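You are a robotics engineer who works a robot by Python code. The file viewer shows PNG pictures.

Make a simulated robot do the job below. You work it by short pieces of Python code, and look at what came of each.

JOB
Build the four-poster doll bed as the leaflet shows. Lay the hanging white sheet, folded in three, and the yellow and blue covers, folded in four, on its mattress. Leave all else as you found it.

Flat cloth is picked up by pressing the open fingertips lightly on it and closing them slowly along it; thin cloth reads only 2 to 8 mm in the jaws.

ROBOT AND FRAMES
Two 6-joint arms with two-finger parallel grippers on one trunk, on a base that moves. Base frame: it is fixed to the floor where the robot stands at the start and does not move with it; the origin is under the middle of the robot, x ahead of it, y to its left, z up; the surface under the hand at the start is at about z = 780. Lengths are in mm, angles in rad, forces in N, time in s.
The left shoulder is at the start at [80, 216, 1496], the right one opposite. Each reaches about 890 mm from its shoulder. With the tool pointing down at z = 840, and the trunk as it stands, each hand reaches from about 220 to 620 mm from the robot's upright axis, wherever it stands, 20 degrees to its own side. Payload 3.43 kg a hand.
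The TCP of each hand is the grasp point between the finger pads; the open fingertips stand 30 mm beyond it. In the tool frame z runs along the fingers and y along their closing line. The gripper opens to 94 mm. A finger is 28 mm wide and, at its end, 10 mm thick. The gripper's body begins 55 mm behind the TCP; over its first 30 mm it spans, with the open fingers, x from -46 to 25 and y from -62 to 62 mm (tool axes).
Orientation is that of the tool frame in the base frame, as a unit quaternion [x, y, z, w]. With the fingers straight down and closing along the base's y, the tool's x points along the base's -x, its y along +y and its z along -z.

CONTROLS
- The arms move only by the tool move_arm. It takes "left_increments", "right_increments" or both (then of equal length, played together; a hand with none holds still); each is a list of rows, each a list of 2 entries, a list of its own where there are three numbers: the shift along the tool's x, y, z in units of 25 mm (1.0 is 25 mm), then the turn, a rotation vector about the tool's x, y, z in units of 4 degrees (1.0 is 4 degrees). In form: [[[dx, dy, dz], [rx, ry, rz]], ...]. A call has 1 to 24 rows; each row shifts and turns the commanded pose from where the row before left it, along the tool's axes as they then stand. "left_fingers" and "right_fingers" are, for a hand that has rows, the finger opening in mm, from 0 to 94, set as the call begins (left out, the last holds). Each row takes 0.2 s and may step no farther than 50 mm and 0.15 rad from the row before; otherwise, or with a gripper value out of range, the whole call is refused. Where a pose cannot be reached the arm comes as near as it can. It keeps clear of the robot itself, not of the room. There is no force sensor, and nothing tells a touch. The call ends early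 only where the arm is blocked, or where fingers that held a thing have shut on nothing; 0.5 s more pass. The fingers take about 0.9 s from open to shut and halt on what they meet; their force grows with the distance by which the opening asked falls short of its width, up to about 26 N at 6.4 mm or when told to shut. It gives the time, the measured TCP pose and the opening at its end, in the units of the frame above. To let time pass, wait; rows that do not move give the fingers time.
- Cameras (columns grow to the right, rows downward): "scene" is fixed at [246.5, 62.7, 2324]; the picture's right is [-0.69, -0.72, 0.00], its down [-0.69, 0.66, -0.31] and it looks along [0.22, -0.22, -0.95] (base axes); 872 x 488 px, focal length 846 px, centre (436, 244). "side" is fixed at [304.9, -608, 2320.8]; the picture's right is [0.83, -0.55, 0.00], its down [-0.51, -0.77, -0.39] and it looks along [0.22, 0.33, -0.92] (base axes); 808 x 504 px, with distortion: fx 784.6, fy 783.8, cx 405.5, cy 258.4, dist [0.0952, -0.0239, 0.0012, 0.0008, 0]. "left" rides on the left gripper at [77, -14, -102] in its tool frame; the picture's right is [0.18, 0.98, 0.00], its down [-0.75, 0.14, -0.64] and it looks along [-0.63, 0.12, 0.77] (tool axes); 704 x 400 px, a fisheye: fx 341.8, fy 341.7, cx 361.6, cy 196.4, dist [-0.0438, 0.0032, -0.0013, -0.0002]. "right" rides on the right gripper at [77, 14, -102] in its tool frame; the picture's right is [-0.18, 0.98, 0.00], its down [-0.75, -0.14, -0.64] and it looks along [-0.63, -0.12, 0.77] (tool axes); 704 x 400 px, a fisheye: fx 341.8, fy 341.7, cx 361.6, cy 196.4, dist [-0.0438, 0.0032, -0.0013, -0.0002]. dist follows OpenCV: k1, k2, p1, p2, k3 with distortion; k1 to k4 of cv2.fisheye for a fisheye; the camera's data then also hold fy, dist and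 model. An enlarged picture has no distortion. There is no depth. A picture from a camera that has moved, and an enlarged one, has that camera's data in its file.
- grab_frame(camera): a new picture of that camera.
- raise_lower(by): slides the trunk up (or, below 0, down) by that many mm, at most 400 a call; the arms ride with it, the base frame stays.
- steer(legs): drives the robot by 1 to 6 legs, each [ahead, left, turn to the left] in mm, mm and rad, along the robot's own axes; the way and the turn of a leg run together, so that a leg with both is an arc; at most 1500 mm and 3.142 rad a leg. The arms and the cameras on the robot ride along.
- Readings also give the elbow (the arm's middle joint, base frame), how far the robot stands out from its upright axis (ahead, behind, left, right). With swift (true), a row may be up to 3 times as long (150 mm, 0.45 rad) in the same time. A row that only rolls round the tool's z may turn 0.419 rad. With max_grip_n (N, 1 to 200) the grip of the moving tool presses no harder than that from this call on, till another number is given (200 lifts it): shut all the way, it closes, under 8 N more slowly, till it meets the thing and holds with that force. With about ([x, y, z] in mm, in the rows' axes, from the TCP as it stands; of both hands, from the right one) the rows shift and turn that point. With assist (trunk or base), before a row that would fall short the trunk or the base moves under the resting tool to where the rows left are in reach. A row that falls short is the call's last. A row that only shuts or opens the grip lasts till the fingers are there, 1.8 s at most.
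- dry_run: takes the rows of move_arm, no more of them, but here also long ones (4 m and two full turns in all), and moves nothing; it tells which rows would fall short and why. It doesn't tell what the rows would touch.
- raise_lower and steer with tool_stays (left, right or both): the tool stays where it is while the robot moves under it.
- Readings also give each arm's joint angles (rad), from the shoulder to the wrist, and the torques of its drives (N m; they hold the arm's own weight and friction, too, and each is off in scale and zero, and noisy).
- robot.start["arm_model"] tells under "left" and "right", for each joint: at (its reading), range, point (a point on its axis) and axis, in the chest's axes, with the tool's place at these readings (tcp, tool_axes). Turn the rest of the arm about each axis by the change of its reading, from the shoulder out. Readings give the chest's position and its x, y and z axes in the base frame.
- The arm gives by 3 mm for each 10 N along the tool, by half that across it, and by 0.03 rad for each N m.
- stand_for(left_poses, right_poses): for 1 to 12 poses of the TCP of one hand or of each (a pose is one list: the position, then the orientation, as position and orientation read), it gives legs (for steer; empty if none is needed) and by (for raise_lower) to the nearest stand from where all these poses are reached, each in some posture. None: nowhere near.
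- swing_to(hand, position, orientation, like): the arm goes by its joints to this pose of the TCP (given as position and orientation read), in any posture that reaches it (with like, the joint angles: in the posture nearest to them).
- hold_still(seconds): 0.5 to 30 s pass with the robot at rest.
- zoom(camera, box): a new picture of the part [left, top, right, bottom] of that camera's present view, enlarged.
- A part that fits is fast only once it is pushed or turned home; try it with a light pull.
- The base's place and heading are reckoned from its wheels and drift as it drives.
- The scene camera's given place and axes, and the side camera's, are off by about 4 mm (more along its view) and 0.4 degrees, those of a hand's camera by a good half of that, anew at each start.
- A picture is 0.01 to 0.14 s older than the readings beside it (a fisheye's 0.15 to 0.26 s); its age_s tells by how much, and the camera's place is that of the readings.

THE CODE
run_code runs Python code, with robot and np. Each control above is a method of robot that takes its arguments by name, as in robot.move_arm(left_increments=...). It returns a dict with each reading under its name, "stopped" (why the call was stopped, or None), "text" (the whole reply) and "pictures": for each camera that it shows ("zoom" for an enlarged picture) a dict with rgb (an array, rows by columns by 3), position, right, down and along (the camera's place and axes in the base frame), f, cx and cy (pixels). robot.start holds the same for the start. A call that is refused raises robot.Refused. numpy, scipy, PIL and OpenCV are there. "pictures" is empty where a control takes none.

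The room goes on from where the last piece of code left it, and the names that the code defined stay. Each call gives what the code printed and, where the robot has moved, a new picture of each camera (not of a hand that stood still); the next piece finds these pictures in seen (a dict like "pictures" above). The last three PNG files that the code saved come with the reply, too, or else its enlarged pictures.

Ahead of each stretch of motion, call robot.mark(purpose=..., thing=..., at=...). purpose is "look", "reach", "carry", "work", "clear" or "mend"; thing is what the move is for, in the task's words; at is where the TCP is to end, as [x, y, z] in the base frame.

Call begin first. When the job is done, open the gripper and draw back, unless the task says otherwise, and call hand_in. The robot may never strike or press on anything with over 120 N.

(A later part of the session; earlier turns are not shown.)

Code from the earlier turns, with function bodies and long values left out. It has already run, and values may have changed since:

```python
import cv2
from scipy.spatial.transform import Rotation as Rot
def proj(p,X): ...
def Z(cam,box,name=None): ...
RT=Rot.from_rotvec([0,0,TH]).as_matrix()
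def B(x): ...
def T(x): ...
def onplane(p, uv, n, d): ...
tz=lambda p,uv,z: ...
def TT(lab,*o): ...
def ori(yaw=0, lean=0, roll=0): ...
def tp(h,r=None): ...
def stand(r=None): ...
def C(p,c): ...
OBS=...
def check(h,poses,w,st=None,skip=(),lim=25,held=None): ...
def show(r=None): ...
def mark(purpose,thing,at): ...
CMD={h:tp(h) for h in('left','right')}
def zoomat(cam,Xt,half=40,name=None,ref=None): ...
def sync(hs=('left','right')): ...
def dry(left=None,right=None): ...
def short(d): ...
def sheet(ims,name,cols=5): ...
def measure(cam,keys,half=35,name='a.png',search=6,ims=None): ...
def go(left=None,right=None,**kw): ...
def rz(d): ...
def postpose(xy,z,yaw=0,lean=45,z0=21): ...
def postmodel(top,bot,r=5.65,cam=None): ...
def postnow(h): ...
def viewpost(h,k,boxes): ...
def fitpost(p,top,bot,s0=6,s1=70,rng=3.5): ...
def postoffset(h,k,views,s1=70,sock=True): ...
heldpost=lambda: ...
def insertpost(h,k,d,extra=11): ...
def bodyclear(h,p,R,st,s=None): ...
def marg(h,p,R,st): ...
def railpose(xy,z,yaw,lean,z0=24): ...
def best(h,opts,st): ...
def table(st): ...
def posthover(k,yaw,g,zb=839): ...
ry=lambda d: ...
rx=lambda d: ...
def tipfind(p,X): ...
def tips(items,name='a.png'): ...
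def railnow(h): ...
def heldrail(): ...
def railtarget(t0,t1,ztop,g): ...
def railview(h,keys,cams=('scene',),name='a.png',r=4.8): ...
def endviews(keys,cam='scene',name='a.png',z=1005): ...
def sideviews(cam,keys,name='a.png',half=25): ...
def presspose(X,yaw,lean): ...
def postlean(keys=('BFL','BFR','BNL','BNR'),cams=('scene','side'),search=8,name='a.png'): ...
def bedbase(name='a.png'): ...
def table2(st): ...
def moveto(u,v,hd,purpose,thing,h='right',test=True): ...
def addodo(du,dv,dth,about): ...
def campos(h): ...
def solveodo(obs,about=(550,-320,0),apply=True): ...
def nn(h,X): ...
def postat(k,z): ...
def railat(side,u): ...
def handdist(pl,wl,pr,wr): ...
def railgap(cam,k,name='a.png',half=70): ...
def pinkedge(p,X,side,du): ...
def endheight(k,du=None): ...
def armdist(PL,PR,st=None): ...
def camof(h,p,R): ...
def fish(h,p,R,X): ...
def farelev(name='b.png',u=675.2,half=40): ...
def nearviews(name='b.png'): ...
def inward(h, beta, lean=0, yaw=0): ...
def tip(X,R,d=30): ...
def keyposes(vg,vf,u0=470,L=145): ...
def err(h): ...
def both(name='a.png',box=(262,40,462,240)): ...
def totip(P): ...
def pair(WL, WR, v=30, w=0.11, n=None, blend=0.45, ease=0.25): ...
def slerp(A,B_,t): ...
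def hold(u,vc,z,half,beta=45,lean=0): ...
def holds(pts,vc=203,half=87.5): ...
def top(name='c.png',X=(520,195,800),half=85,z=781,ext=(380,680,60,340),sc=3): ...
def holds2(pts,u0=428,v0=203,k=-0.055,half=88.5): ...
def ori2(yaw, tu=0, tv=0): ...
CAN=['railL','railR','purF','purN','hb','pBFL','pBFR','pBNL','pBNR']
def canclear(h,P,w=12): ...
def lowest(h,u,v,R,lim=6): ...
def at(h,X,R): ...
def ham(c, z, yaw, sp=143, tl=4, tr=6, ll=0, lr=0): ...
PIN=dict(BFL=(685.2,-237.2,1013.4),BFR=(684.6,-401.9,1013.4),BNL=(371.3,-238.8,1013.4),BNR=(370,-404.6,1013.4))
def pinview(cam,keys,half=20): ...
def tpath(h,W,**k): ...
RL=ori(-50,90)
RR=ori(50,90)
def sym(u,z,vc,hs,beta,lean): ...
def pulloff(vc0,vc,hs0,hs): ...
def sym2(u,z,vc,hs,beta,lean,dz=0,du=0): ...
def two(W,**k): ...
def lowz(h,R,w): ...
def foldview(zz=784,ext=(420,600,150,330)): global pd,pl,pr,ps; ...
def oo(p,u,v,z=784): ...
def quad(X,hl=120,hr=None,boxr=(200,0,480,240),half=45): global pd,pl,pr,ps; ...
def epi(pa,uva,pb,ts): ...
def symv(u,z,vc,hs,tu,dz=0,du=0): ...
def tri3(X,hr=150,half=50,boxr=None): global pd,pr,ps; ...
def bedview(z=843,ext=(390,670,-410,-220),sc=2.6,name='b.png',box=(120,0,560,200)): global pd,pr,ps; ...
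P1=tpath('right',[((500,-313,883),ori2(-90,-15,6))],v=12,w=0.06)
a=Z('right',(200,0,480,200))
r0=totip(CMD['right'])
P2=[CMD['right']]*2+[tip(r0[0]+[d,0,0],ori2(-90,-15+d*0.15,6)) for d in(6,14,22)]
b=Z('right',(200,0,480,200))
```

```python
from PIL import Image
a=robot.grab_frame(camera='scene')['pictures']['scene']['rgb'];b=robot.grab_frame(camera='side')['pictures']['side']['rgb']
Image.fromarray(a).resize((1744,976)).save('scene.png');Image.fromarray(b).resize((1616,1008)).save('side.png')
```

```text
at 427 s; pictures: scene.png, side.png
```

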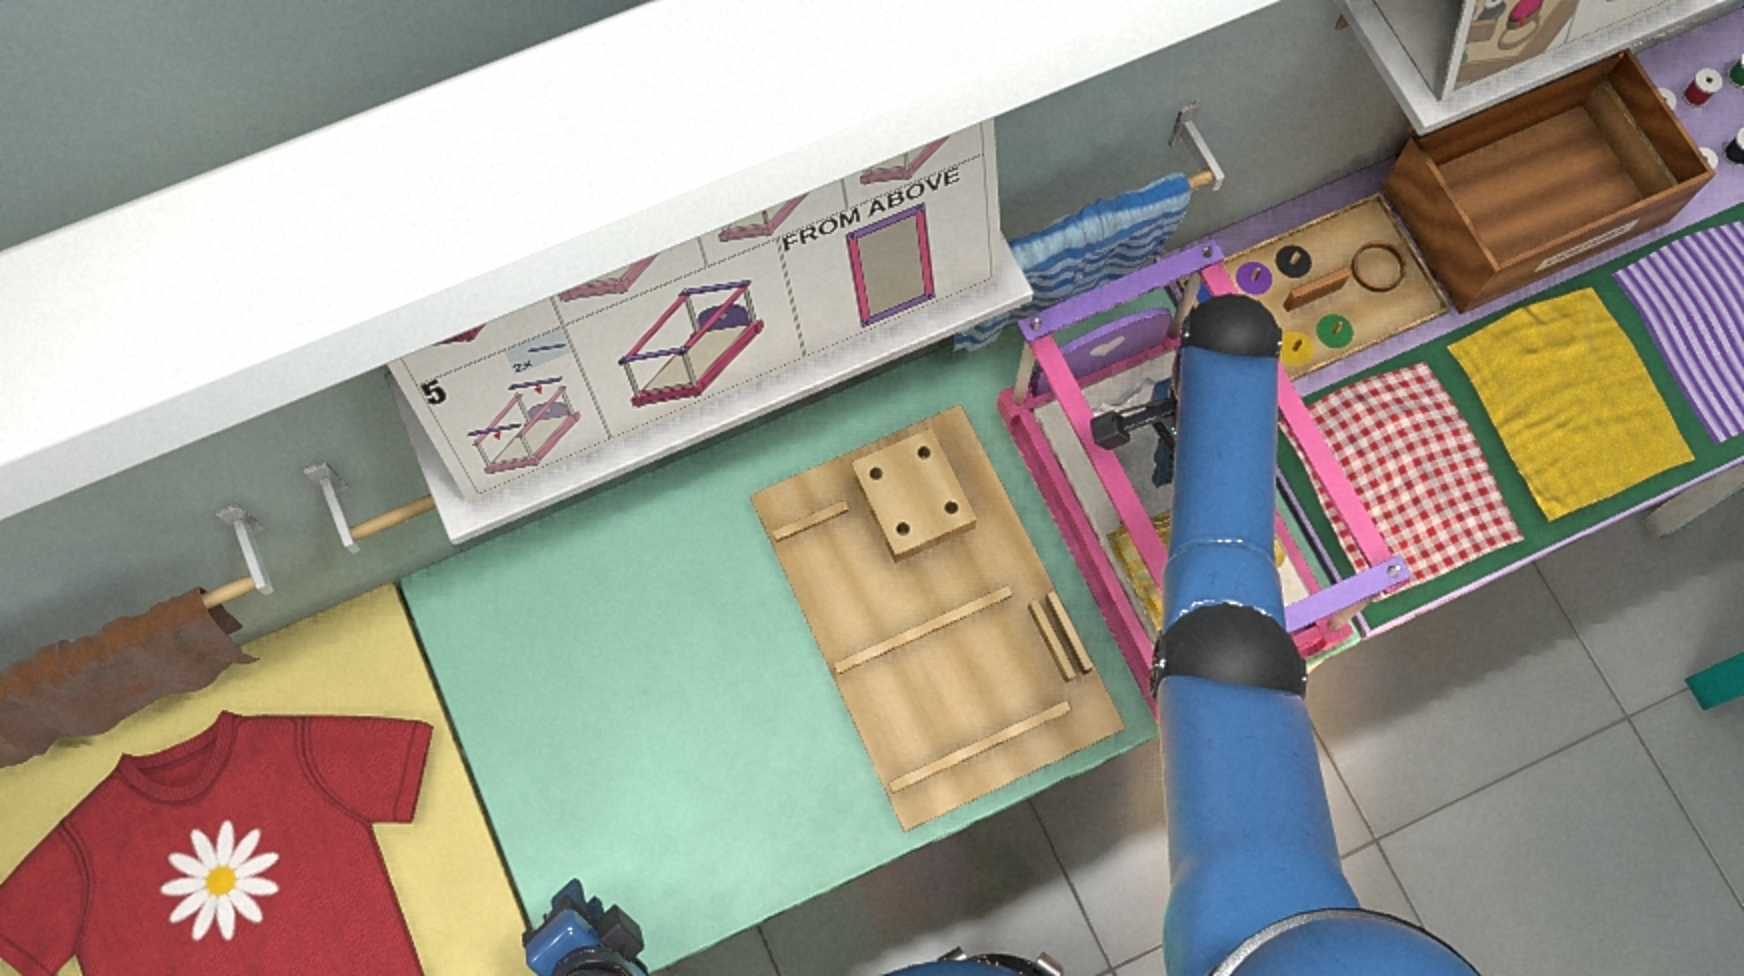

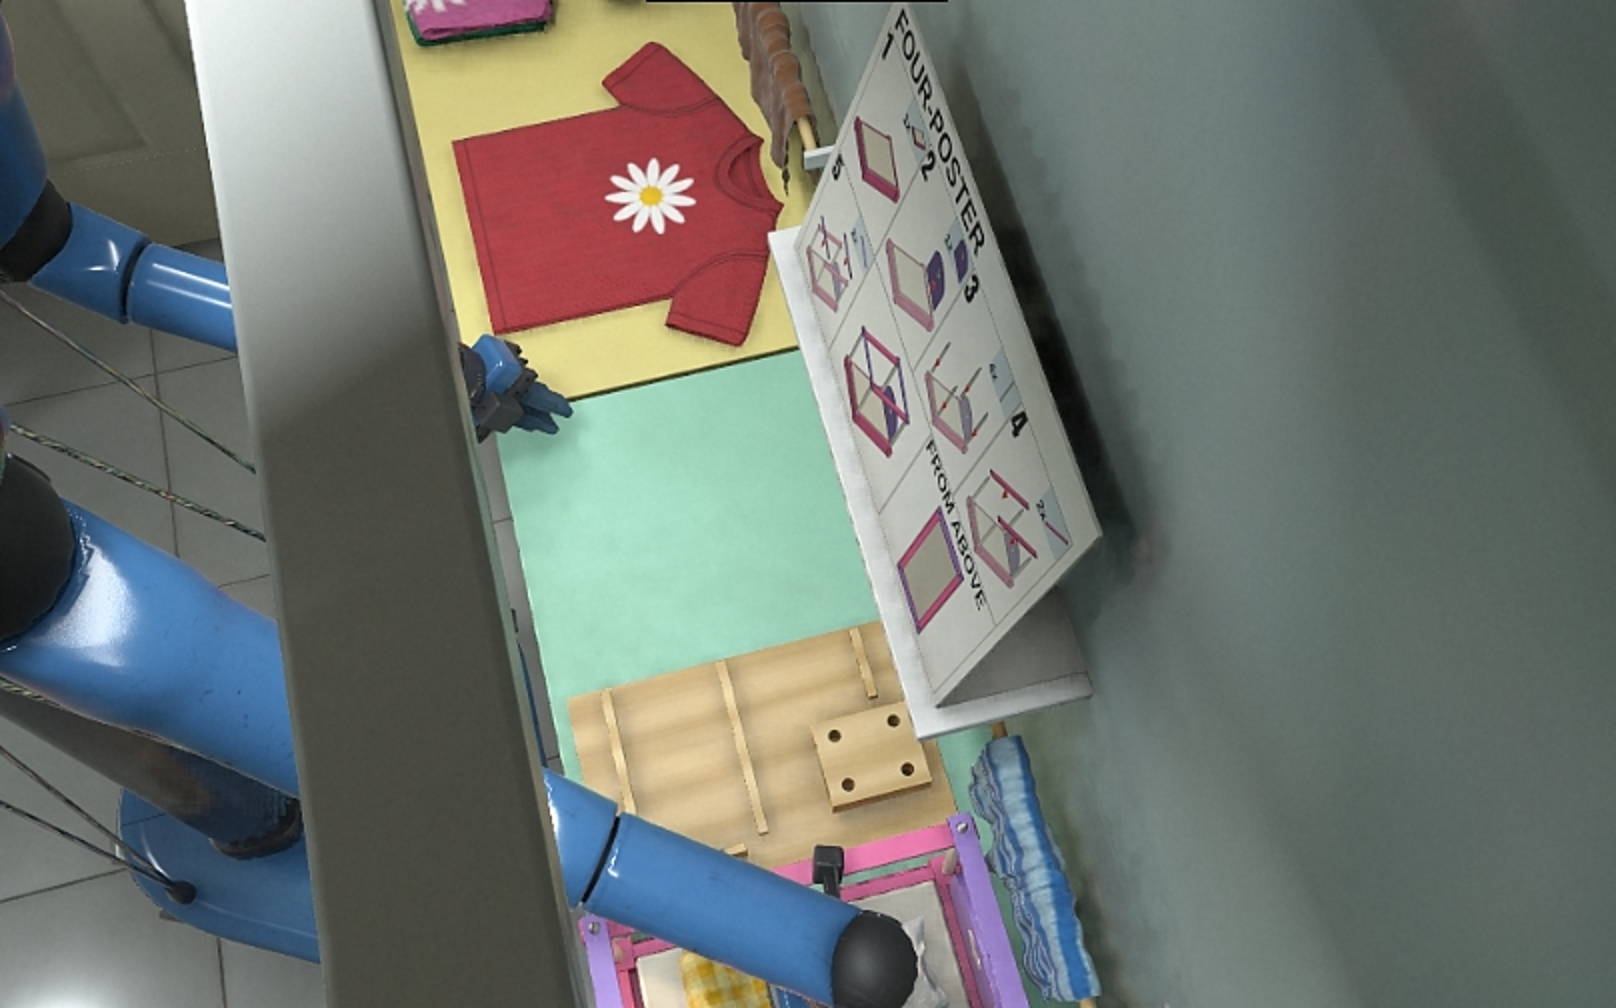

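```python
print(totip(CMD['right'])[0],totip(CMD['left'])[0],RL,RR)
WR=[((524,-313,960),ori2(-90,-8,4)),((524,-312,1060),ori2(-90,0,2)),((490,-200,1085),ori2(-55,15,0)),((420,-10,1000),ori(0,45))]
WL=[((440,300,890),ori2(-68,40,0)),((480,270,980),ori(-60,55)),((540,225,1070),ori(-50,68)),((600,180,1112),ori(-45,75))]
PL,PR=pair(WL,WR,v=36)
print(len(PL),min(armdist(PL,PR)));check('left',PL,54);check('right',PR,34)
print([round(canclear('right',P,34)) for P in PR])
print(short(dry(PL,PR)))
for st in[(41,60,0,1390),(41,60,0,1502),(41,20,0,1390),(41,20,0,1450),(41,0,0,1502)]:
    print(st,[round(marg('left',*tip(x,R),st),2) for x,R in[((724,-135,1012),RL),((733,-202,1012),RL),((730,255,1013),ori(-42,90)),((698,303,940),RL),((705,240,940),RL)]],[round(marg('right',*tip(x,R),st),2) for x,R in[((680,28,940),RR),((705,80,940),RR)]])
```

```text
[ 522. -313.  883.] [428.  310.5 852. ] [[-0.    0.77  0.64]
 [ 0.    0.64 -0.77]
 [-1.    0.   -0.  ]] [[-0.   -0.77  0.64]
 [-0.    0.64  0.77]
 [-1.    0.   -0.  ]]
31 221
left rows 31 joint margin 0.39 {}
right rows 31 joint margin -0.03 {'body/railR': (22.4, 0), 'cam/railL': (21.4, 0)}
[21, 24, 34, 51, 52, 51, 51, 52, 54, 57, 63, 68, 73, 74, 75, 77, 78, 78, 79, 80, 85, 94, 106, 120, 134, 148, 155, 161, 166, 170, 173]
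right hand would fall short: row 10, 11, 12 (row 10: joint 5 at its end (1 is at the shoulder); short by 10.0 mm and 0.035 rad; another posture of the arm reaches the last pose; with assist the robot looks for a place from which the rows are in reach)
(41, 60, 0, 1390) [np.float64(0.16), np.float64(0.15), np.float64(0.71), np.float64(0.3), np.float64(0.41)] [np.float64(0.46), np.float64(0.49)]
(41, 60, 0, 1502) [-1, -1, np.float64(0.13), -1, -1] [-1, -1]
(41, 20, 0, 1390) [np.float64(0.21), np.float64(0.16), np.float64(0.69), np.float64(0.14), np.float64(0.32)] [np.float64(0.42), np.float64(0.44)]
(41, 20, 0, 1450) [np.float64(0.25), -1, np.float64(0.41), -1, -1] [np.float64(0.29), np.float64(0.0)]
(41, 0, 0, 1502) [-1, -1, np.float64(-0.22), -1, -1] [-1, -1]
at 427 s; pictures: scene, side
```

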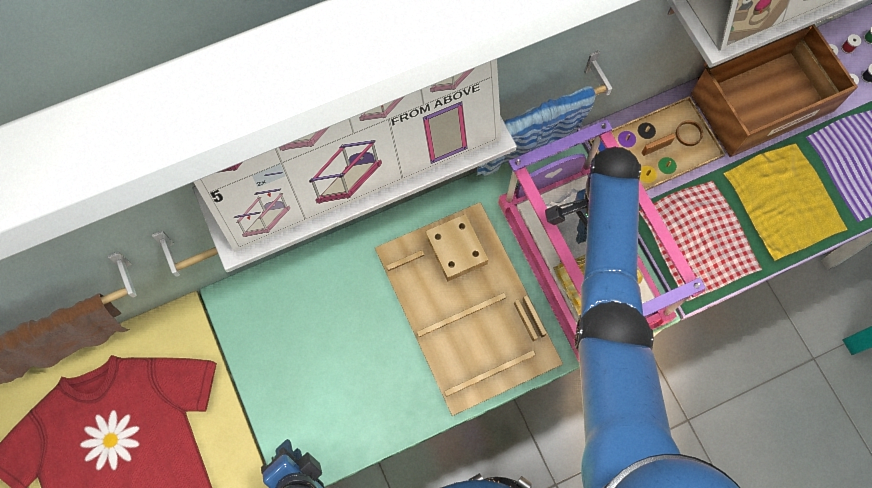

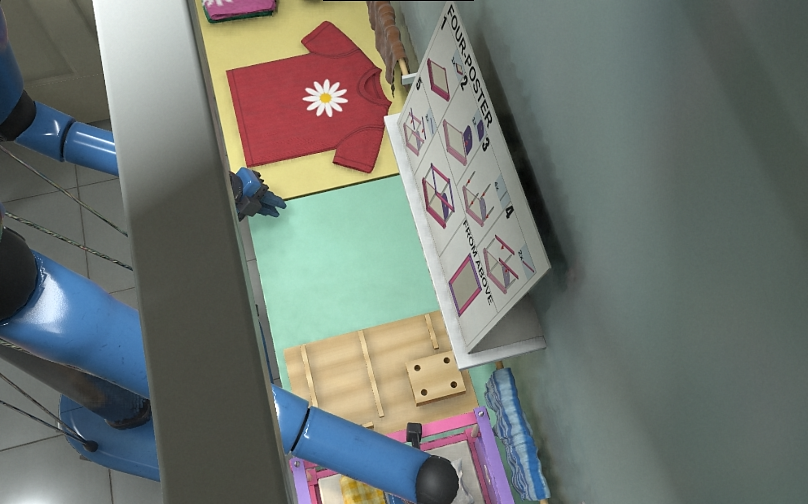

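```python
st=stand()
WR=[((528,-314,950),ori2(-90,0,4)),((535,-314,1055),ori2(-88,22,2)),((500,-190,1080),ori2(-55,32,0)),((420,-10,1000),ori(0,45))]
PL,PR=pair(WL,WR,v=36)
print(len(PL),min(armdist(PL,PR)));check('left',PL,54);check('right',PR,34)
print([round(canclear('right',P,34)) for P in PR]);print([round(marg('right',*P,st),2) for P in PR])
print(short(dry(PL,PR)))
```

```text
30 221
left rows 30 joint margin 0.39 {}
right rows 30 joint margin 0.21 {'body/railR': (22.3, 0), 'cam/railL': (21.9, 0)}
[22, 24, 35, 53, 53, 52, 52, 53, 53, 55, 58, 60, 61, 59, 61, 63, 66, 70, 75, 81, 90, 102, 117, 132, 143, 151, 158, 164, 169, 173]
[np.float64(0.26), np.float64(0.39), np.float64(0.34), np.float64(0.31), np.float64(0.28), np.float64(0.26), np.float64(0.26), np.float64(0.25), np.float64(0.25), np.float64(0.25), np.float64(0.25), np.float64(0.25), np.float64(0.25), np.float64(0.27), np.float64(0.28), np.float64(0.31), np.float64(0.32), np.float64(0.23), np.float64(0.14), np.float64(0.06), np.float64(0.01), np.float64(-0.0), np.float64(0.02), np.float64(0.08), np.float64(0.12), np.float64(0.15), np.float64(0.18), np.float64(0.2), np.float64(0.21), np.float64(0.22)]
every row is in reach
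at 427 s; pictures: scene, side
```

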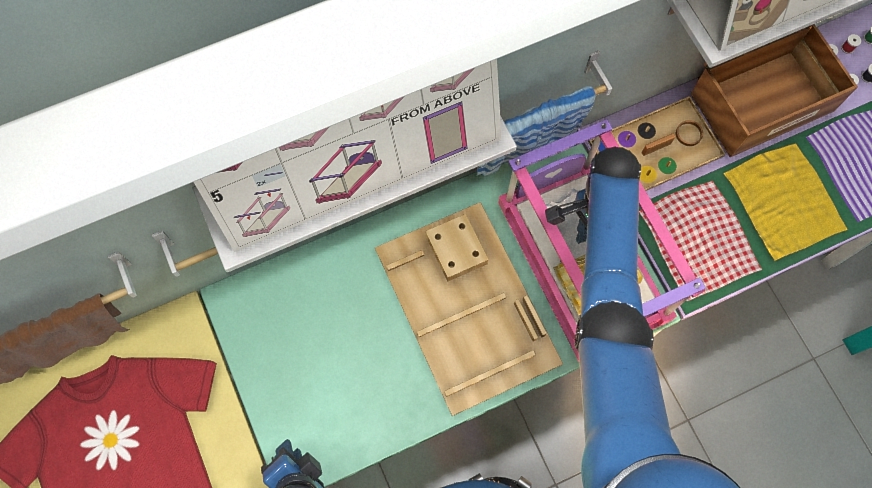

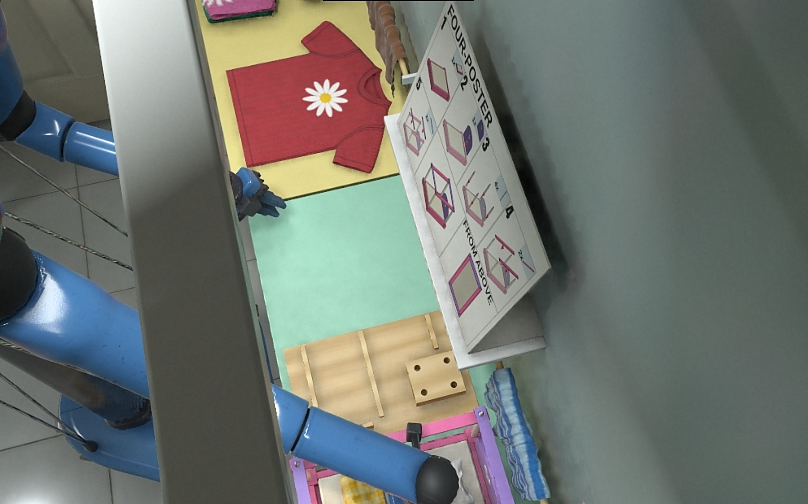

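```python
WR=[((528,-314,950),ori2(-90,0,4)),((535,-314,1055),ori2(-88,22,2)),((525,-170,1065),ori2(-45,32,0)),((440,0,1000),ori(0,45))]
PL,PR=pair(WL,WR,v=36)
print(len(PL),min(armdist(PL,PR)));check('left',PL,54);check('right',PR,34)
print([round(canclear('right',P,34)) for P in PR]);print([float(round(marg('right',*P,st),2)) for P in PR])
print(short(dry(PL,PR)))
st2=(41,60,0,1390)
A=tip((724,-135,1012),RL);Bq=tip((440,-121,888),ori(0,45))
print(armdist([A],[Bq],st2));check('right',[Bq],34,st=st2);check('left',[tip((600,59,1000),ori(-45,75))],54,st=st2)
```

```text
29 201
left rows 29 joint margin 0.40 {}
right rows 29 joint margin 0.21 {'body/railR': (22.3, 0), 'cam/railL': (22.3, 0)}
[22, 25, 36, 54, 53, 52, 52, 53, 54, 56, 58, 59, 57, 53, 52, 53, 56, 62, 69, 81, 95, 112, 130, 145, 155, 164, 171, 177, 182]
[0.26, 0.39, 0.34, 0.3, 0.27, 0.26, 0.26, 0.25, 0.25, 0.25, 0.25, 0.26, 0.27, 0.29, 0.32, 0.34, 0.38, 0.29, 0.21, 0.14, 0.08, 0.06, 0.08, 0.13, 0.16, 0.19, 0.21, 0.22, 0.22]
every row is in reach
[151]
right rows 1 joint margin 0.35 {}
left rows 1 joint margin 0.41 {}
at 427 s; pictures: scene, side
```

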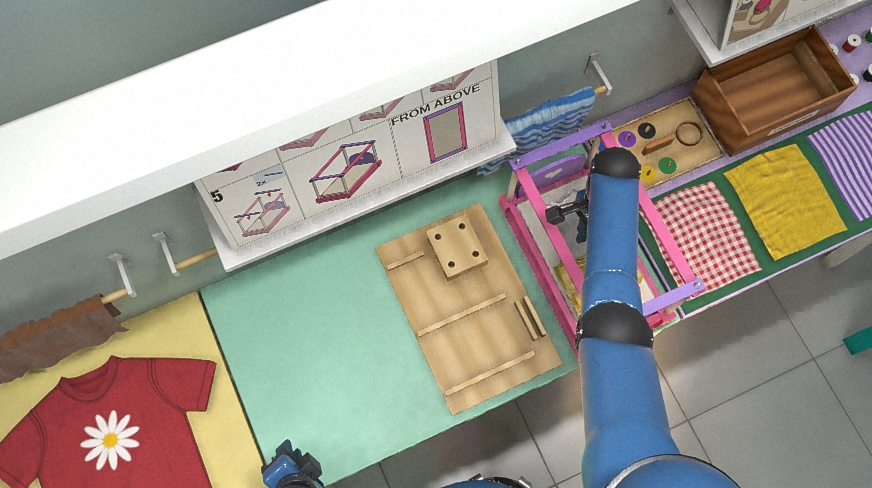

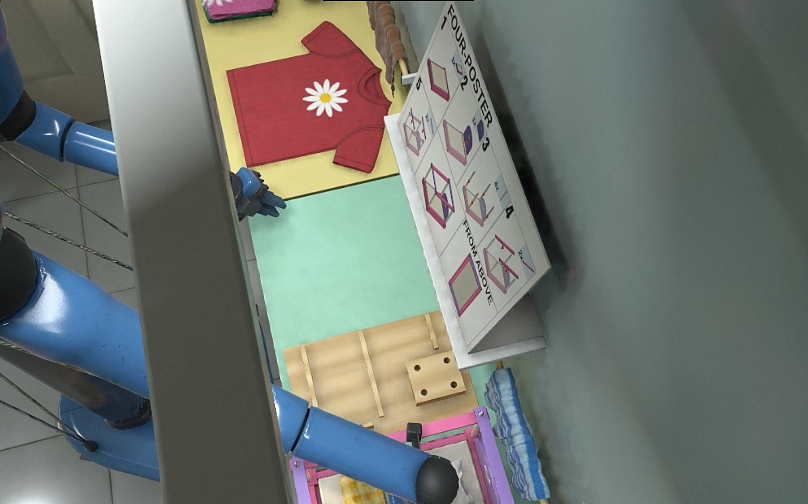

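```python
PL,PR=pair(WL,WR,v=40,w=0.135,n=24)
def steps(h,P):
    Q=[CMD[h]]+list(P);return round(max(np.linalg.norm(a[0]-b[0]) for a,b in zip(Q,Q[1:])),1),round(max(Rot.from_matrix(a[1].T@b[1]).magnitude() for a,b in zip(Q,Q[1:])),3)
print(steps('left',PL),steps('right',PR))
assert max(steps('left',PL)[0],steps('right',PR)[0])<50 and max(steps('left',PL)[1],steps('right',PR)[1])<0.15
mark('clear','yellow cover',PR[-1][0])
r=go(PL,PR,lf=54)
```

```text
(np.float64(27.0), 0.133) (np.float64(33.2), 0.133)
left [ 579.71  198.5  1119.9 ] err [ 0.2  -1.99  0.14] [0.37 0.17 0.06] w 53.8 tq [-0.82, 6.97, -0.1, 9.2, 0.53, 0.76, -0.01]
right [ 419.5   -1.6 1022. ] err [ 0.72 -1.6   0.79] [-0.22 -0.32  0.23] w 33.8 tq [1.43, -2.12, -0.82, 9.73, 0.1, 0.71, 0.18]
t 432.2 stopped None stand [  40.82  180.69    0.   1502.3 ]
at 432 s; pictures: scene, right, left, side
```

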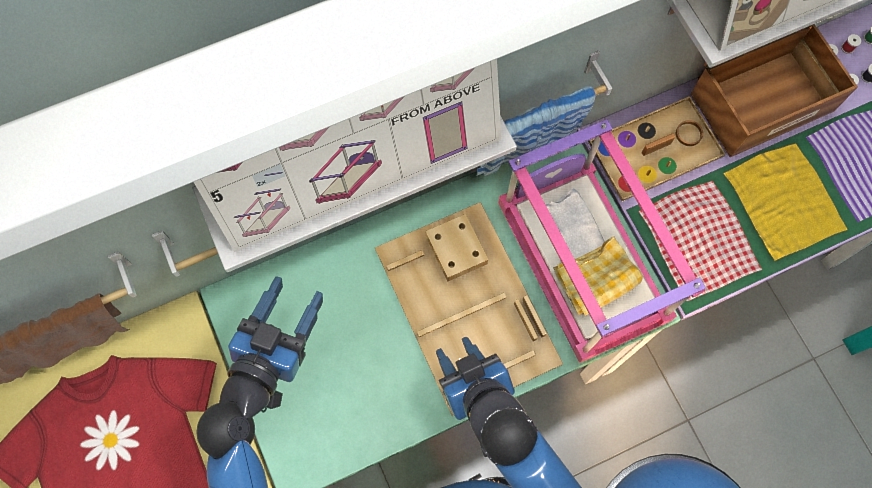

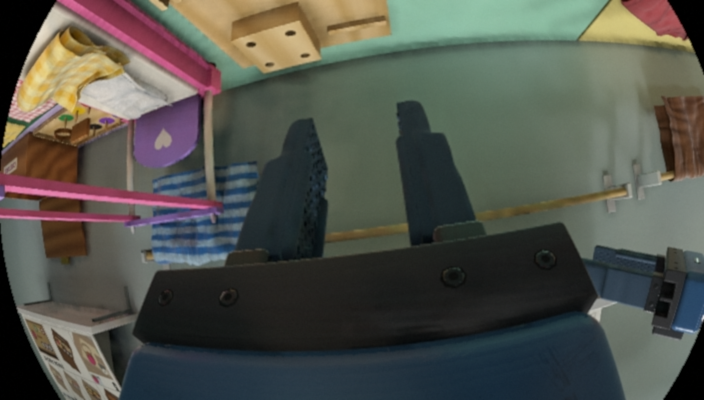

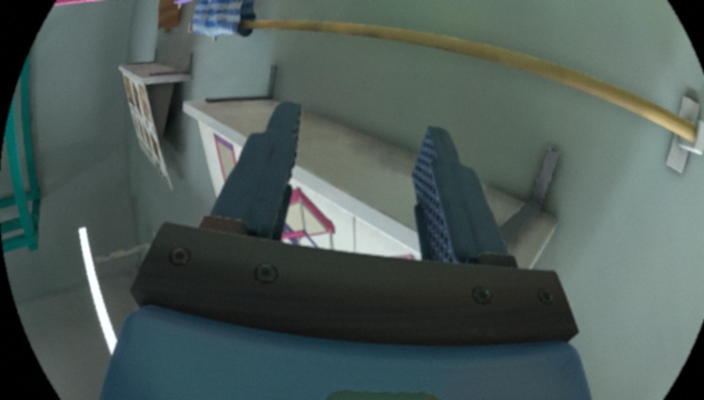

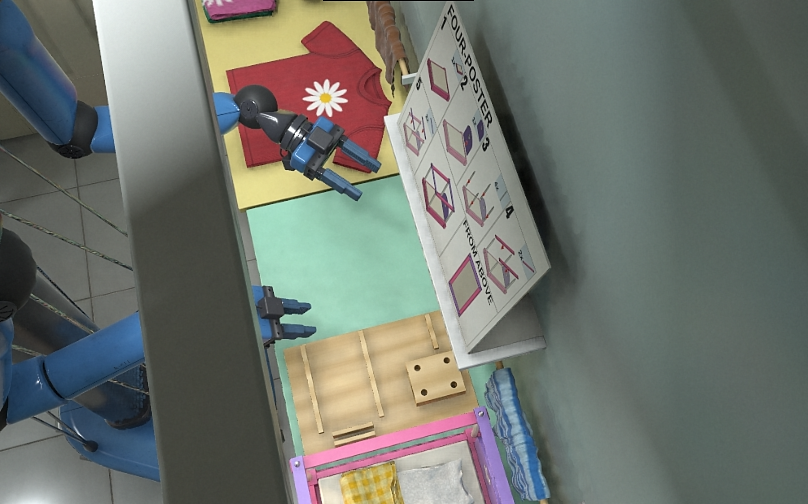

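```python
a=zoomat('scene',(530,-316,850),85);b=zoomat('side',(530,-300,850),85);c=Z('right',(0,10,280,290))
print(a['rgb'].shape,b['rgb'].shape,c['rgb'].shape)
W=Image.new('RGB',(1720,1200))
W.paste(Image.fromarray(a['rgb']),(0,0));W.paste(Image.fromarray(b['rgb']),(880,0));W.paste(Image.fromarray(c['rgb']),(0,500));W.save('a.png')
pr0=C(c,'right')
moveto(41,60,0,'reach','blue cover','left')
```

```text
(488, 872, 3) (507, 808, 3) (704, 704, 3)
left rows 10 joint margin 0.41 {}
right rows 10 joint margin 0.35 {}
leg [   0.07 -120.69    0.  ] -0.001848055920636939 {'left': array([ 579.92,   76.82, 1119.9 ]), 'right': array([ 419.34, -122.99, 1022.  ])}
at 432 s; pictures: a.png
```

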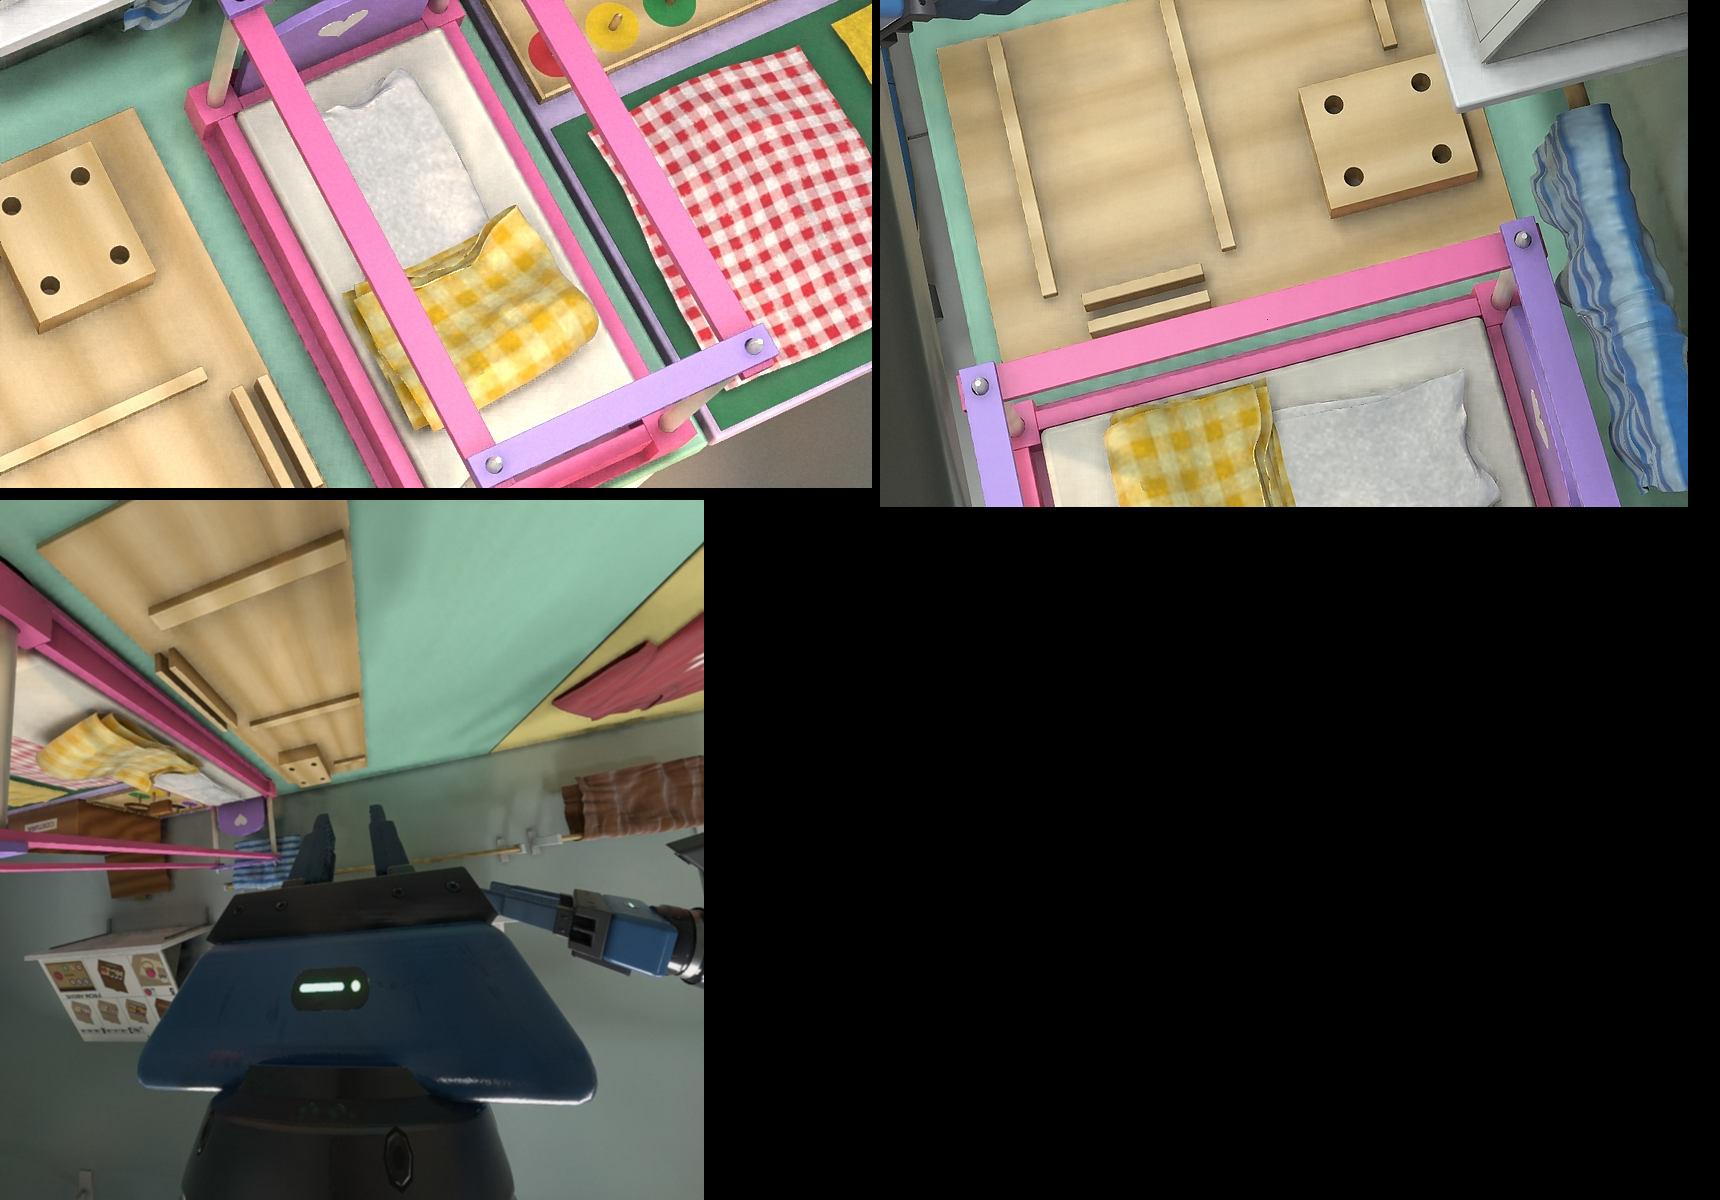

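```python
moveto(41,60,0,'reach','blue cover','left',test=False)
mark('reach','blue cover',tp('left')[0]-[0,0,112])
LAST=robot.raise_lower(by=-112);sync();show()
o=measure('right',['BtFL','BtFR','BtNL','BtNR'],25,search=8)
```

```text
left rows 10 joint margin 0.41 {}
right rows 10 joint margin 0.35 {}
leg [   0.07 -120.69    0.  ] -0.001848055920636939 {'left': array([ 579.92,   76.82, 1119.9 ]), 'right': array([ 419.34, -122.99, 1022.  ])}
left [ 579.92   75.49 1119.5 ] err [0. 0. 0.] [0. 0. 0.] w 53.8 tq [-0.92, 7.38, -0.21, 9.22, 0.46, 0.92, 0.02]
right [ 419.75 -125.02 1021.5 ] err [0. 0. 0.] [0. 0. 0.] w 33.8 tq [1.41, -1.86, -0.67, 9.42, 0.17, 0.92, 0.18]
t 434.1 stopped None stand [  40.97   56.6     0.   1502.3 ]
left [ 580.11   77.14 1008.7 ] err [0. 0. 0.] [0. 0. 0.] w 53.8 tq [-0.71, 6.81, -0.28, 8.94, 0.64, 0.97, -0.04]
right [ 419.84 -123.09  910.8 ] err [0. 0. 0.] [0. 0. 0.] w 33.8 tq [0.88, -1.23, -0.85, 9.25, -0.01, 0.95, 0.25]
t 436.1 stopped None stand [  40.78   59.07    0.   1391.  ]
right BtFL [672.54 -91.89] d [-4.91 -6.07] score 2
right BtFR [ 672.2  -134.69] d [-5.58  1.06] score 45
right BtNL [611.97 -88.57] d [-6.01 -2.57] score 21
right BtNR [ 613.91 -134.75] d [-4.16  0.81] score 56
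at 436 s; pictures: scene, right, left, side, a.png
```

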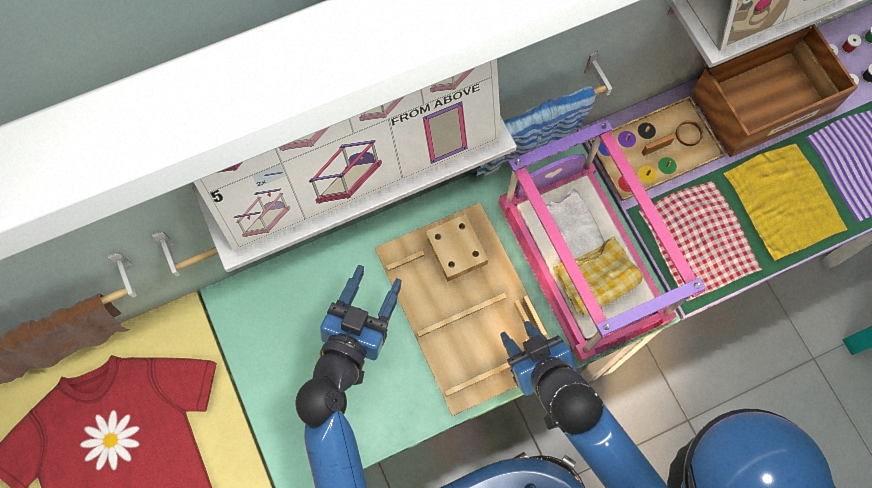

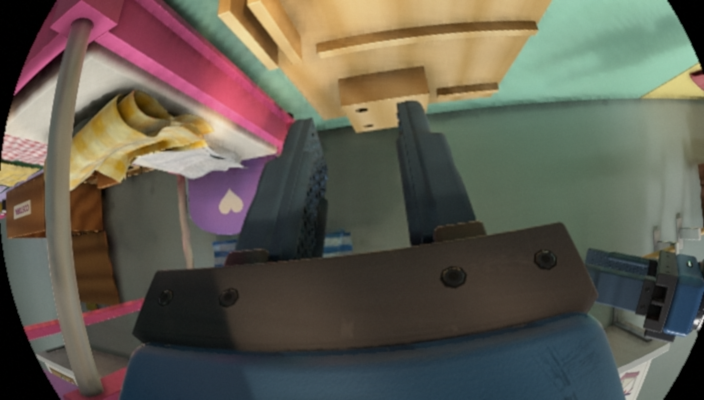

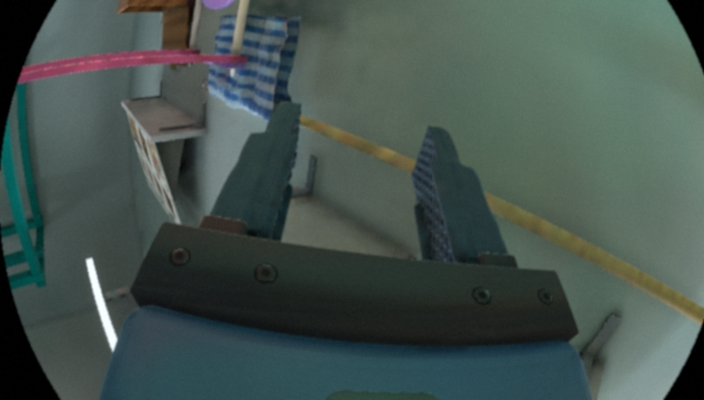

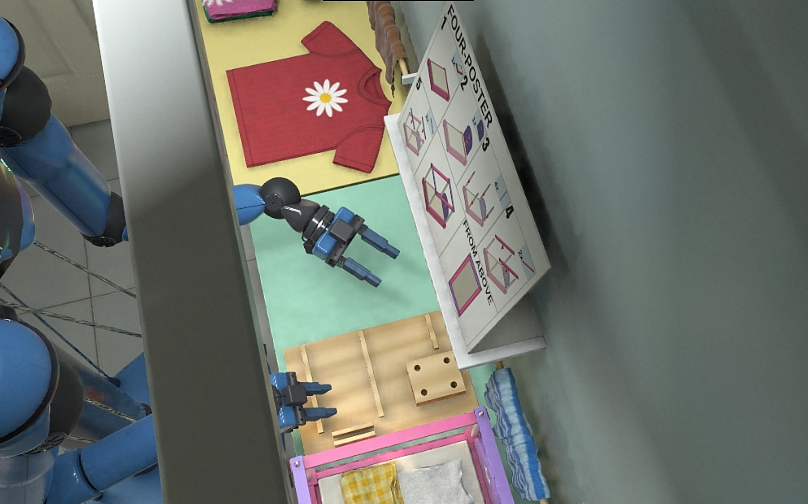

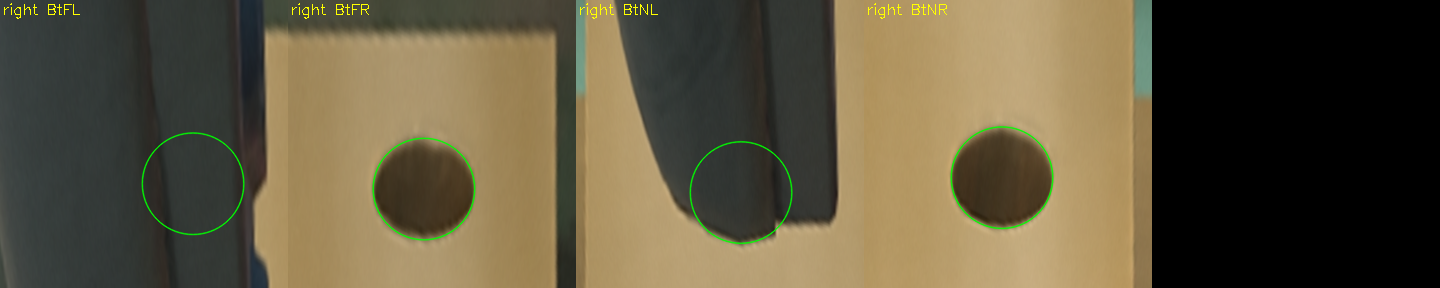

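```python
pr=C(zoomat('right',(500,-300,850),95),'right');pl=C(zoomat('left',(720,-200,1000),70),'left')
pd=C(zoomat('side',(720,-210,1010),36),'side');ps=C(zoomat('scene',(720,-210,1000),40),'scene')
W=Image.new('RGB',(1700,1220))
W.paste(Image.fromarray(pl['rgb']),(0,0));W.paste(Image.fromarray(pr['rgb']),(800,0));W.paste(Image.fromarray(pd['rgb']),(0,710));W.paste(Image.fromarray(ps['rgb']),(820,710));W.save('a.png')
```

```text
at 436 s; pictures: a.png
```

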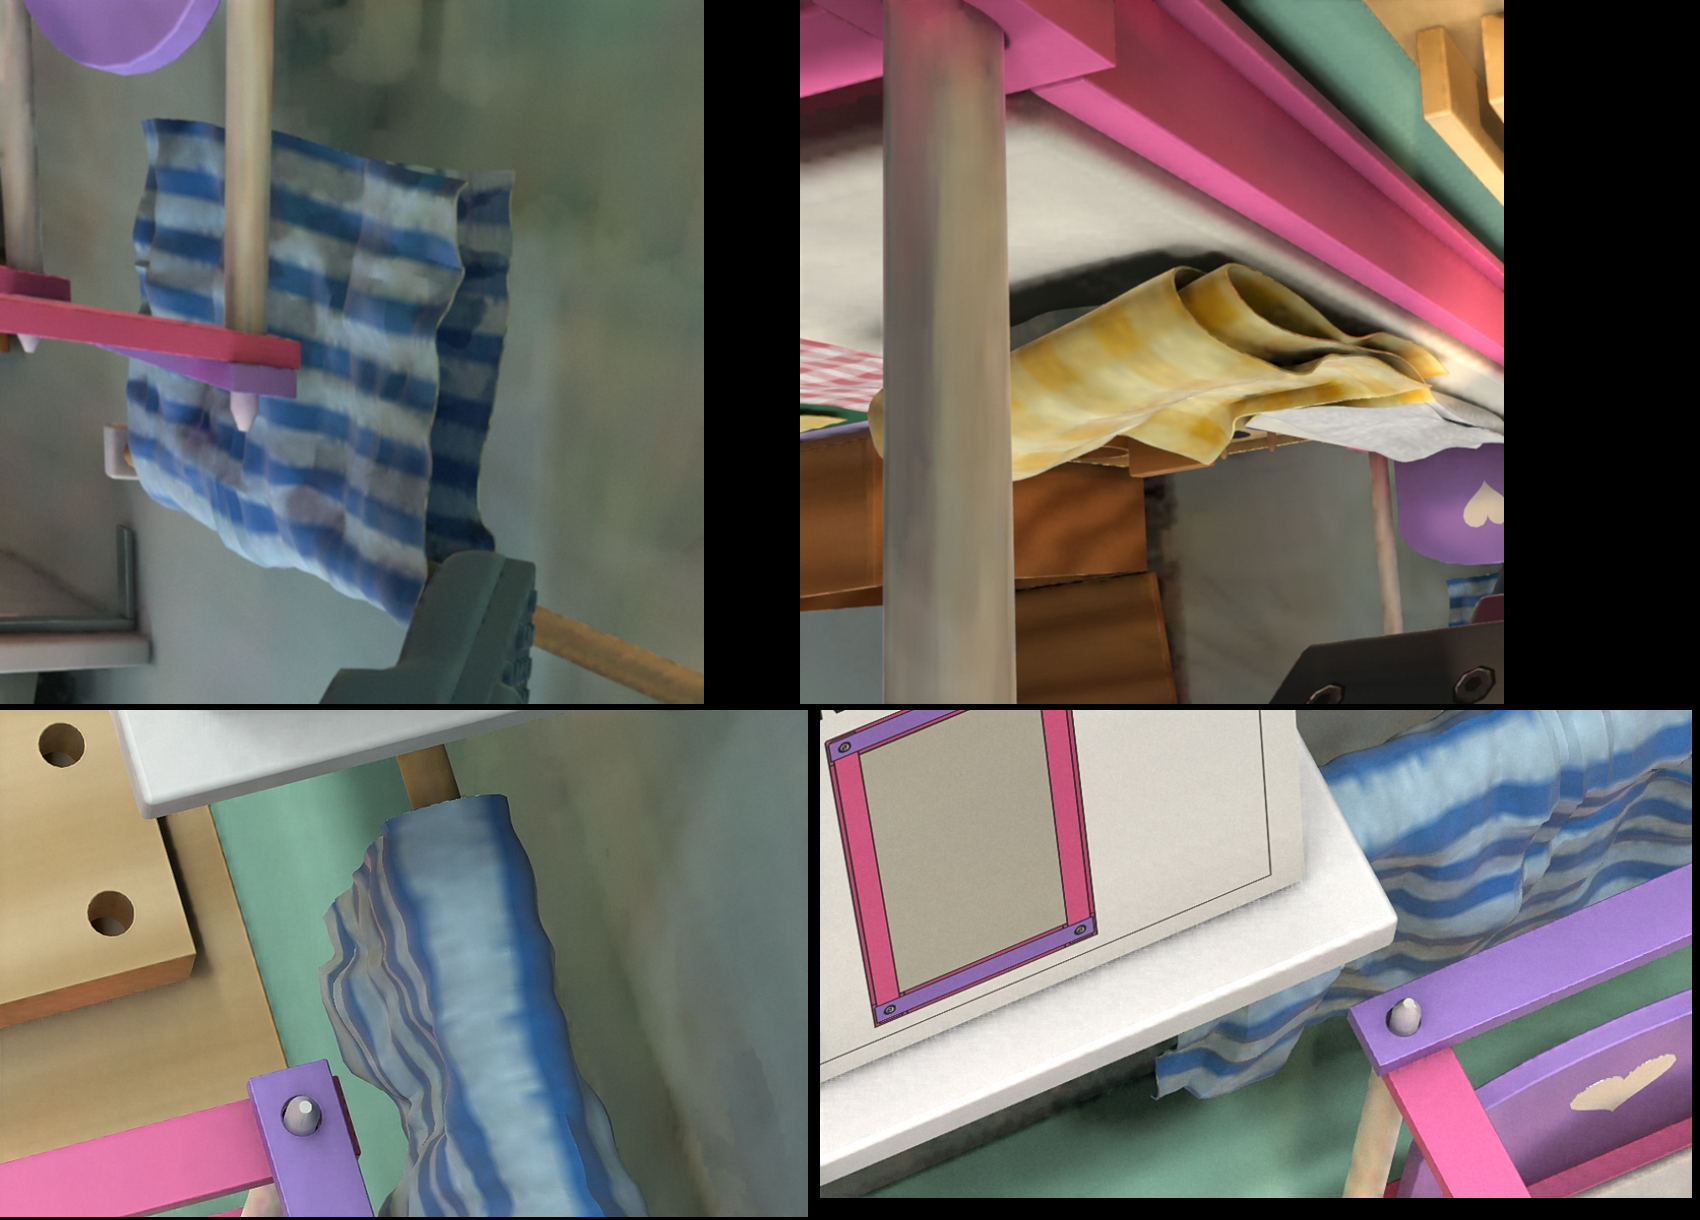

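```python
TT('pin',(pl,(245,429)),(pd,(305,398)),(ps,(588,292)))
TT('pin fixed',(pd,(305,398)),(ps,(588,292)))
TT('corner',(pl,(467,181)),(ps,(336,389)))
TT('corner3',(pl,(467,181)),(ps,(336,389)),(pd,(320,258)))
TT('kink',(pl,(464,270)),(pd,(325,205)))
print('top edge',T(tz(pd,(460,88),1060)),T(tz(pd,(387,112),1045)),T(tz(pd,(505,86),1050)))
for uv in[(467,181),(458,205),(464,270),(440,318),(438,400),(432,470),(426,530)]:
    print('front',uv,T(onplane(pl,uv,RT[:,1],(RT[:,1]@B((0,-180,0))))))
for uv in[(514,171),(510,260),(500,370),(480,480),(494,540)]:
    print('back',uv,T(onplane(pl,uv,RT[:,1],(RT[:,1]@B((0,-180,0))))))
print(T(pl['position']))
```

```text
pin [ 685.97 -237.14 1012.27] [-3.6 -1.1  2.5 -1.9 -1.1 -0.3]
pin fixed [ 685.44 -237.37 1012.53] [ 0.7 -0.6  0.6  0.6]
corner [ 717.79 -178.32  934.85] [-5.2 -2.2 -4.2 -2.6]
corner3 [ 716.81 -183.06  932.36] [-17.6 -14.5  11.5  -2.7  12.3 -29. ]
kink [ 716.36 -179.13  955.95] [-14.3  -7.   10.1 -12.8]
top edge [[ 754.86   65.2  1060.  ]] [[ 739.35   62.21 1045.  ]] [[ 766.61   69.32 1050.  ]]
front (467, 181) [[1080.43 -180.    906.61]]
front (458, 205) [[1073.72 -180.    919.67]]
front (464, 270) [[1083.74 -180.    951.55]]
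front (440, 318) [[1064.31 -180.    978.89]]
front (438, 400) [[1067.71 -180.   1023.17]]
front (432, 470) [[1066.54 -180.   1063.06]]
front (426, 530) [[1064.65 -180.   1098.56]]
back (514, 171) [[1125.32 -180.    893.65]]
back (510, 260) [[1129.18 -180.    940.55]]
back (500, 370) [[1128.74 -180.   1002.98]]
back (480, 480) [[1117.13 -180.   1069.55]]
back (494, 540) [[1138.99 -180.   1108.66]]
[488.38 150.17 962.08]
at 436 s; pictures: none, as the robot has not moved
```

```python
print('top edge',tz(pd,(460,88),1060),tz(pd,(387,112),1045),tz(pd,(505,86),1050))
for uv in[(467,181),(458,205),(464,270),(440,318),(438,400),(432,470),(426,530)]:
    print('front',uv,onplane(pl,uv,[0,1,0],-179))
for uv in[(514,171),(510,260),(500,370),(480,480),(494,540)]:
    print('back',uv,onplane(pl,uv,[0,1,0],-179))
st=stand()
for x in[(724,-135,1012),(730,-170,1012),(733,-201,1012),(733,-201,1020),(733,-198,1025)]:
    for R in(RL,ori(-54,90),ori(-50,85)):
        P=tip(x,R);print(x,round(marg('left',*P,st),2),end=' ');check('left',[P],54,skip=('cloths',),lim=35)
```

```text
top edge [[ 734.7  -185.14 1060.  ]] [[ 719.06 -182.89 1045.  ]] [[ 747.15 -185.09 1050.  ]]
front (467, 181) [[ 719.99 -179.    934.97]]
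front (458, 205) [[ 717.63 -179.    941.29]]
front (464, 270) [[ 721.14 -179.    956.94]]
front (440, 318) [[ 714.31 -179.    970.36]]
front (438, 400) [[ 715.51 -179.    992.13]]
front (432, 470) [[ 715.1  -179.   1011.78]]
front (426, 530) [[ 714.43 -179.   1029.3 ]]
back (514, 171) [[ 735.34 -179.    929.35]]
back (510, 260) [[ 736.63 -179.    951.8 ]]
back (500, 370) [[ 736.49 -179.    981.61]]
back (480, 480) [[ 732.59 -179.   1013.69]]
back (494, 540) [[ 739.89 -179.   1031.75]]
(724, -135, 1012) 0.16 left rows 1 joint margin 0.16 {'finger/wall': (28.7, 0), 'finger/rod': (12.0, 0), 'body/rod': (14.2, 0)}
(724, -135, 1012) 0.25 left rows 1 joint margin 0.25 {'finger/wall': (27.1, 0), 'finger/rod': (12.0, 0), 'body/rod': (7.6, 0)}
(724, -135, 1012) 0.11 left rows 1 joint margin 0.11 {'finger/wall': (27.9, 0), 'finger/rod': (7.1, 0), 'body/rod': (12.5, 0)}
(730, -170, 1012) 0.15 left rows 1 joint margin 0.15 {'finger/wall': (22.7, 0), 'finger/rod': (12.0, 0), 'body/rod': (8.3, 0), 'finger/railL': (33.8, 0), 'finger/purF': (30.9, 0)}
(730, -170, 1012) 0.24 left rows 1 joint margin 0.22 {'finger/wall': (21.1, 0), 'finger/rod': (12.0, 0), 'body/rod': (2.4, 0), 'finger/purF': (32.6, 0)}
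(730, -170, 1012) 0.07 left rows 1 joint margin 0.07 {'finger/wall': (21.9, 0), 'finger/rod': (6.2, 0), 'body/rod': (6.5, 0), 'finger/railL': (34.6, 0), 'finger/purF': (31.5, 0)}
(733, -201, 1012) 0.15 left rows 1 joint margin 0.10 {'finger/wall': (19.7, 0), 'finger/rod': (12.0, 0), 'body/rod': (5.4, 0), 'finger/pBFL': (14.1, 0), 'finger/railL': (8.6, 0), 'finger/purF': (6.9, 0)}
(733, -201, 1012) 0.08 left rows 1 joint margin 0.03 {'finger/wall': (18.1, 0), 'finger/rod': (12.0, 0), 'body/rod': (2.0, 0), 'finger/pBFL': (14.0, 0), 'finger/railL': (8.3, 0), 'finger/purF': (7.7, 0)}
(733, -201, 1012) 0.05 left rows 1 joint margin 0.05 {'finger/wall': (18.9, 0), 'finger/rod': (5.8, 0), 'body/rod': (3.5, 0), 'finger/pBFL': (14.0, 0), 'finger/railL': (8.4, 0), 'finger/purF': (6.9, 0)}
(733, -201, 1020) 0.14 left rows 1 joint margin 0.14 {'finger/wall': (19.7, 0), 'finger/rod': (4.0, 0), 'body/rod': (5.1, 0), 'finger/pBFL': (14.1, 0), 'finger/railL': (14.8, 0), 'finger/purF': (8.5, 0)}
(733, -201, 1020) 0.15 left rows 1 joint margin 0.10 {'finger/wall': (18.1, 0), 'finger/rod': (4.0, 0), 'body/rod': (-1.7, 0), 'finger/pBFL': (14.0, 0), 'finger/railL': (14.6, 0), 'finger/purF': (9.2, 0)}
(733, -201, 1020) 0.03 left rows 1 joint margin 0.03 {'finger/wall': (18.9, 0), 'finger/rod': (-1.8, 0), 'body/rod': (3.5, 0), 'finger/pBFL': (14.0, 0), 'finger/railL': (14.7, 0), 'finger/purF': (8.9, 0)}
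(733, -198, 1025) 0.12 left rows 1 joint margin 0.12 {'finger/wall': (19.7, 0), 'finger/rod': (-1.0, 0), 'body/rod': (5.1, 0), 'finger/pBFL': (15.9, 0), 'finger/railL': (19.9, 0), 'finger/purF': (13.4, 0)}
(733, -198, 1025) 0.2 left rows 1 joint margin 0.15 {'finger/wall': (18.1, 0), 'finger/rod': (-1.0, 0), 'body/rod': (-1.7, 0), 'finger/pBFL': (16.2, 0), 'finger/railL': (20.1, 0), 'finger/purF': (13.5, 0)}
(733, -198, 1025) 0.03 left rows 1 joint margin 0.03 {'finger/wall': (18.9, 0), 'finger/rod': (-6.3, 0), 'body/rod': (3.5, 0), 'finger/pBFL': (15.9, 0), 'finger/railL': (19.9, 0), 'finger/purF': (13.8, 0)}
at 436 s; pictures: none, as the robot has not moved
```

```python
P=tpath('left',[((680,-45,1008),ori(-49,86)),((724,-140,1014),RL)],v=32)
print(len(P),steps('left',P),min(armdist(P,[CMD['right']])));check('left',P,54,skip=('cloths',))
mark('reach','blue cover',tip((731,-201,1014),RL)[0])
r=go(P,None)
pl=C(zoomat('left',(725,-190,1005),130),'left')
im=pl['rgb'].copy()
for X in[(716,-182,1014),(735,-182,1014),PIN['BFL'],(695,-224,1002)]:
    cv2.drawMarker(im,tuple(int(x) for x in proj(pl,B(X))[0]),(0,255,0),cv2.MARKER_CROSS,14,1)
pd=C(zoomat('side',(720,-190,1010),36),'side')
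W=Image.new('RGB',(1520,710));W.paste(Image.fromarray(im),(0,0));W.paste(Image.fromarray(pd['rgb']),(710,0));W.save('a.png')
```

```text
10 (np.float64(29.1), 0.047) 150
left rows 10 joint margin 0.15 {'finger/rod': (10.0, 9), 'body/rod': (14.1, 9)}
left [ 704.31 -116.53 1013.5 ] err [-0.41  0.49 -0.5 ] [ 0.21  0.45 -0.08] w 53.8 tq [-0.63, 16.67, -0.47, 9.39, 0.31, -0.11, 0.06]
right [ 420.09 -123.22  909.7 ] err [ 0.25 -0.13 -1.1 ] [-0.1  -0.02 -0.04] w 33.8 tq [0.96, -1.9, -0.74, 9.49, 0.11, 0.84, 0.19]
t 438.6 stopped None stand [  40.9   59.     0.  1390.9]
at 439 s; pictures: scene, left, side, a.png
```

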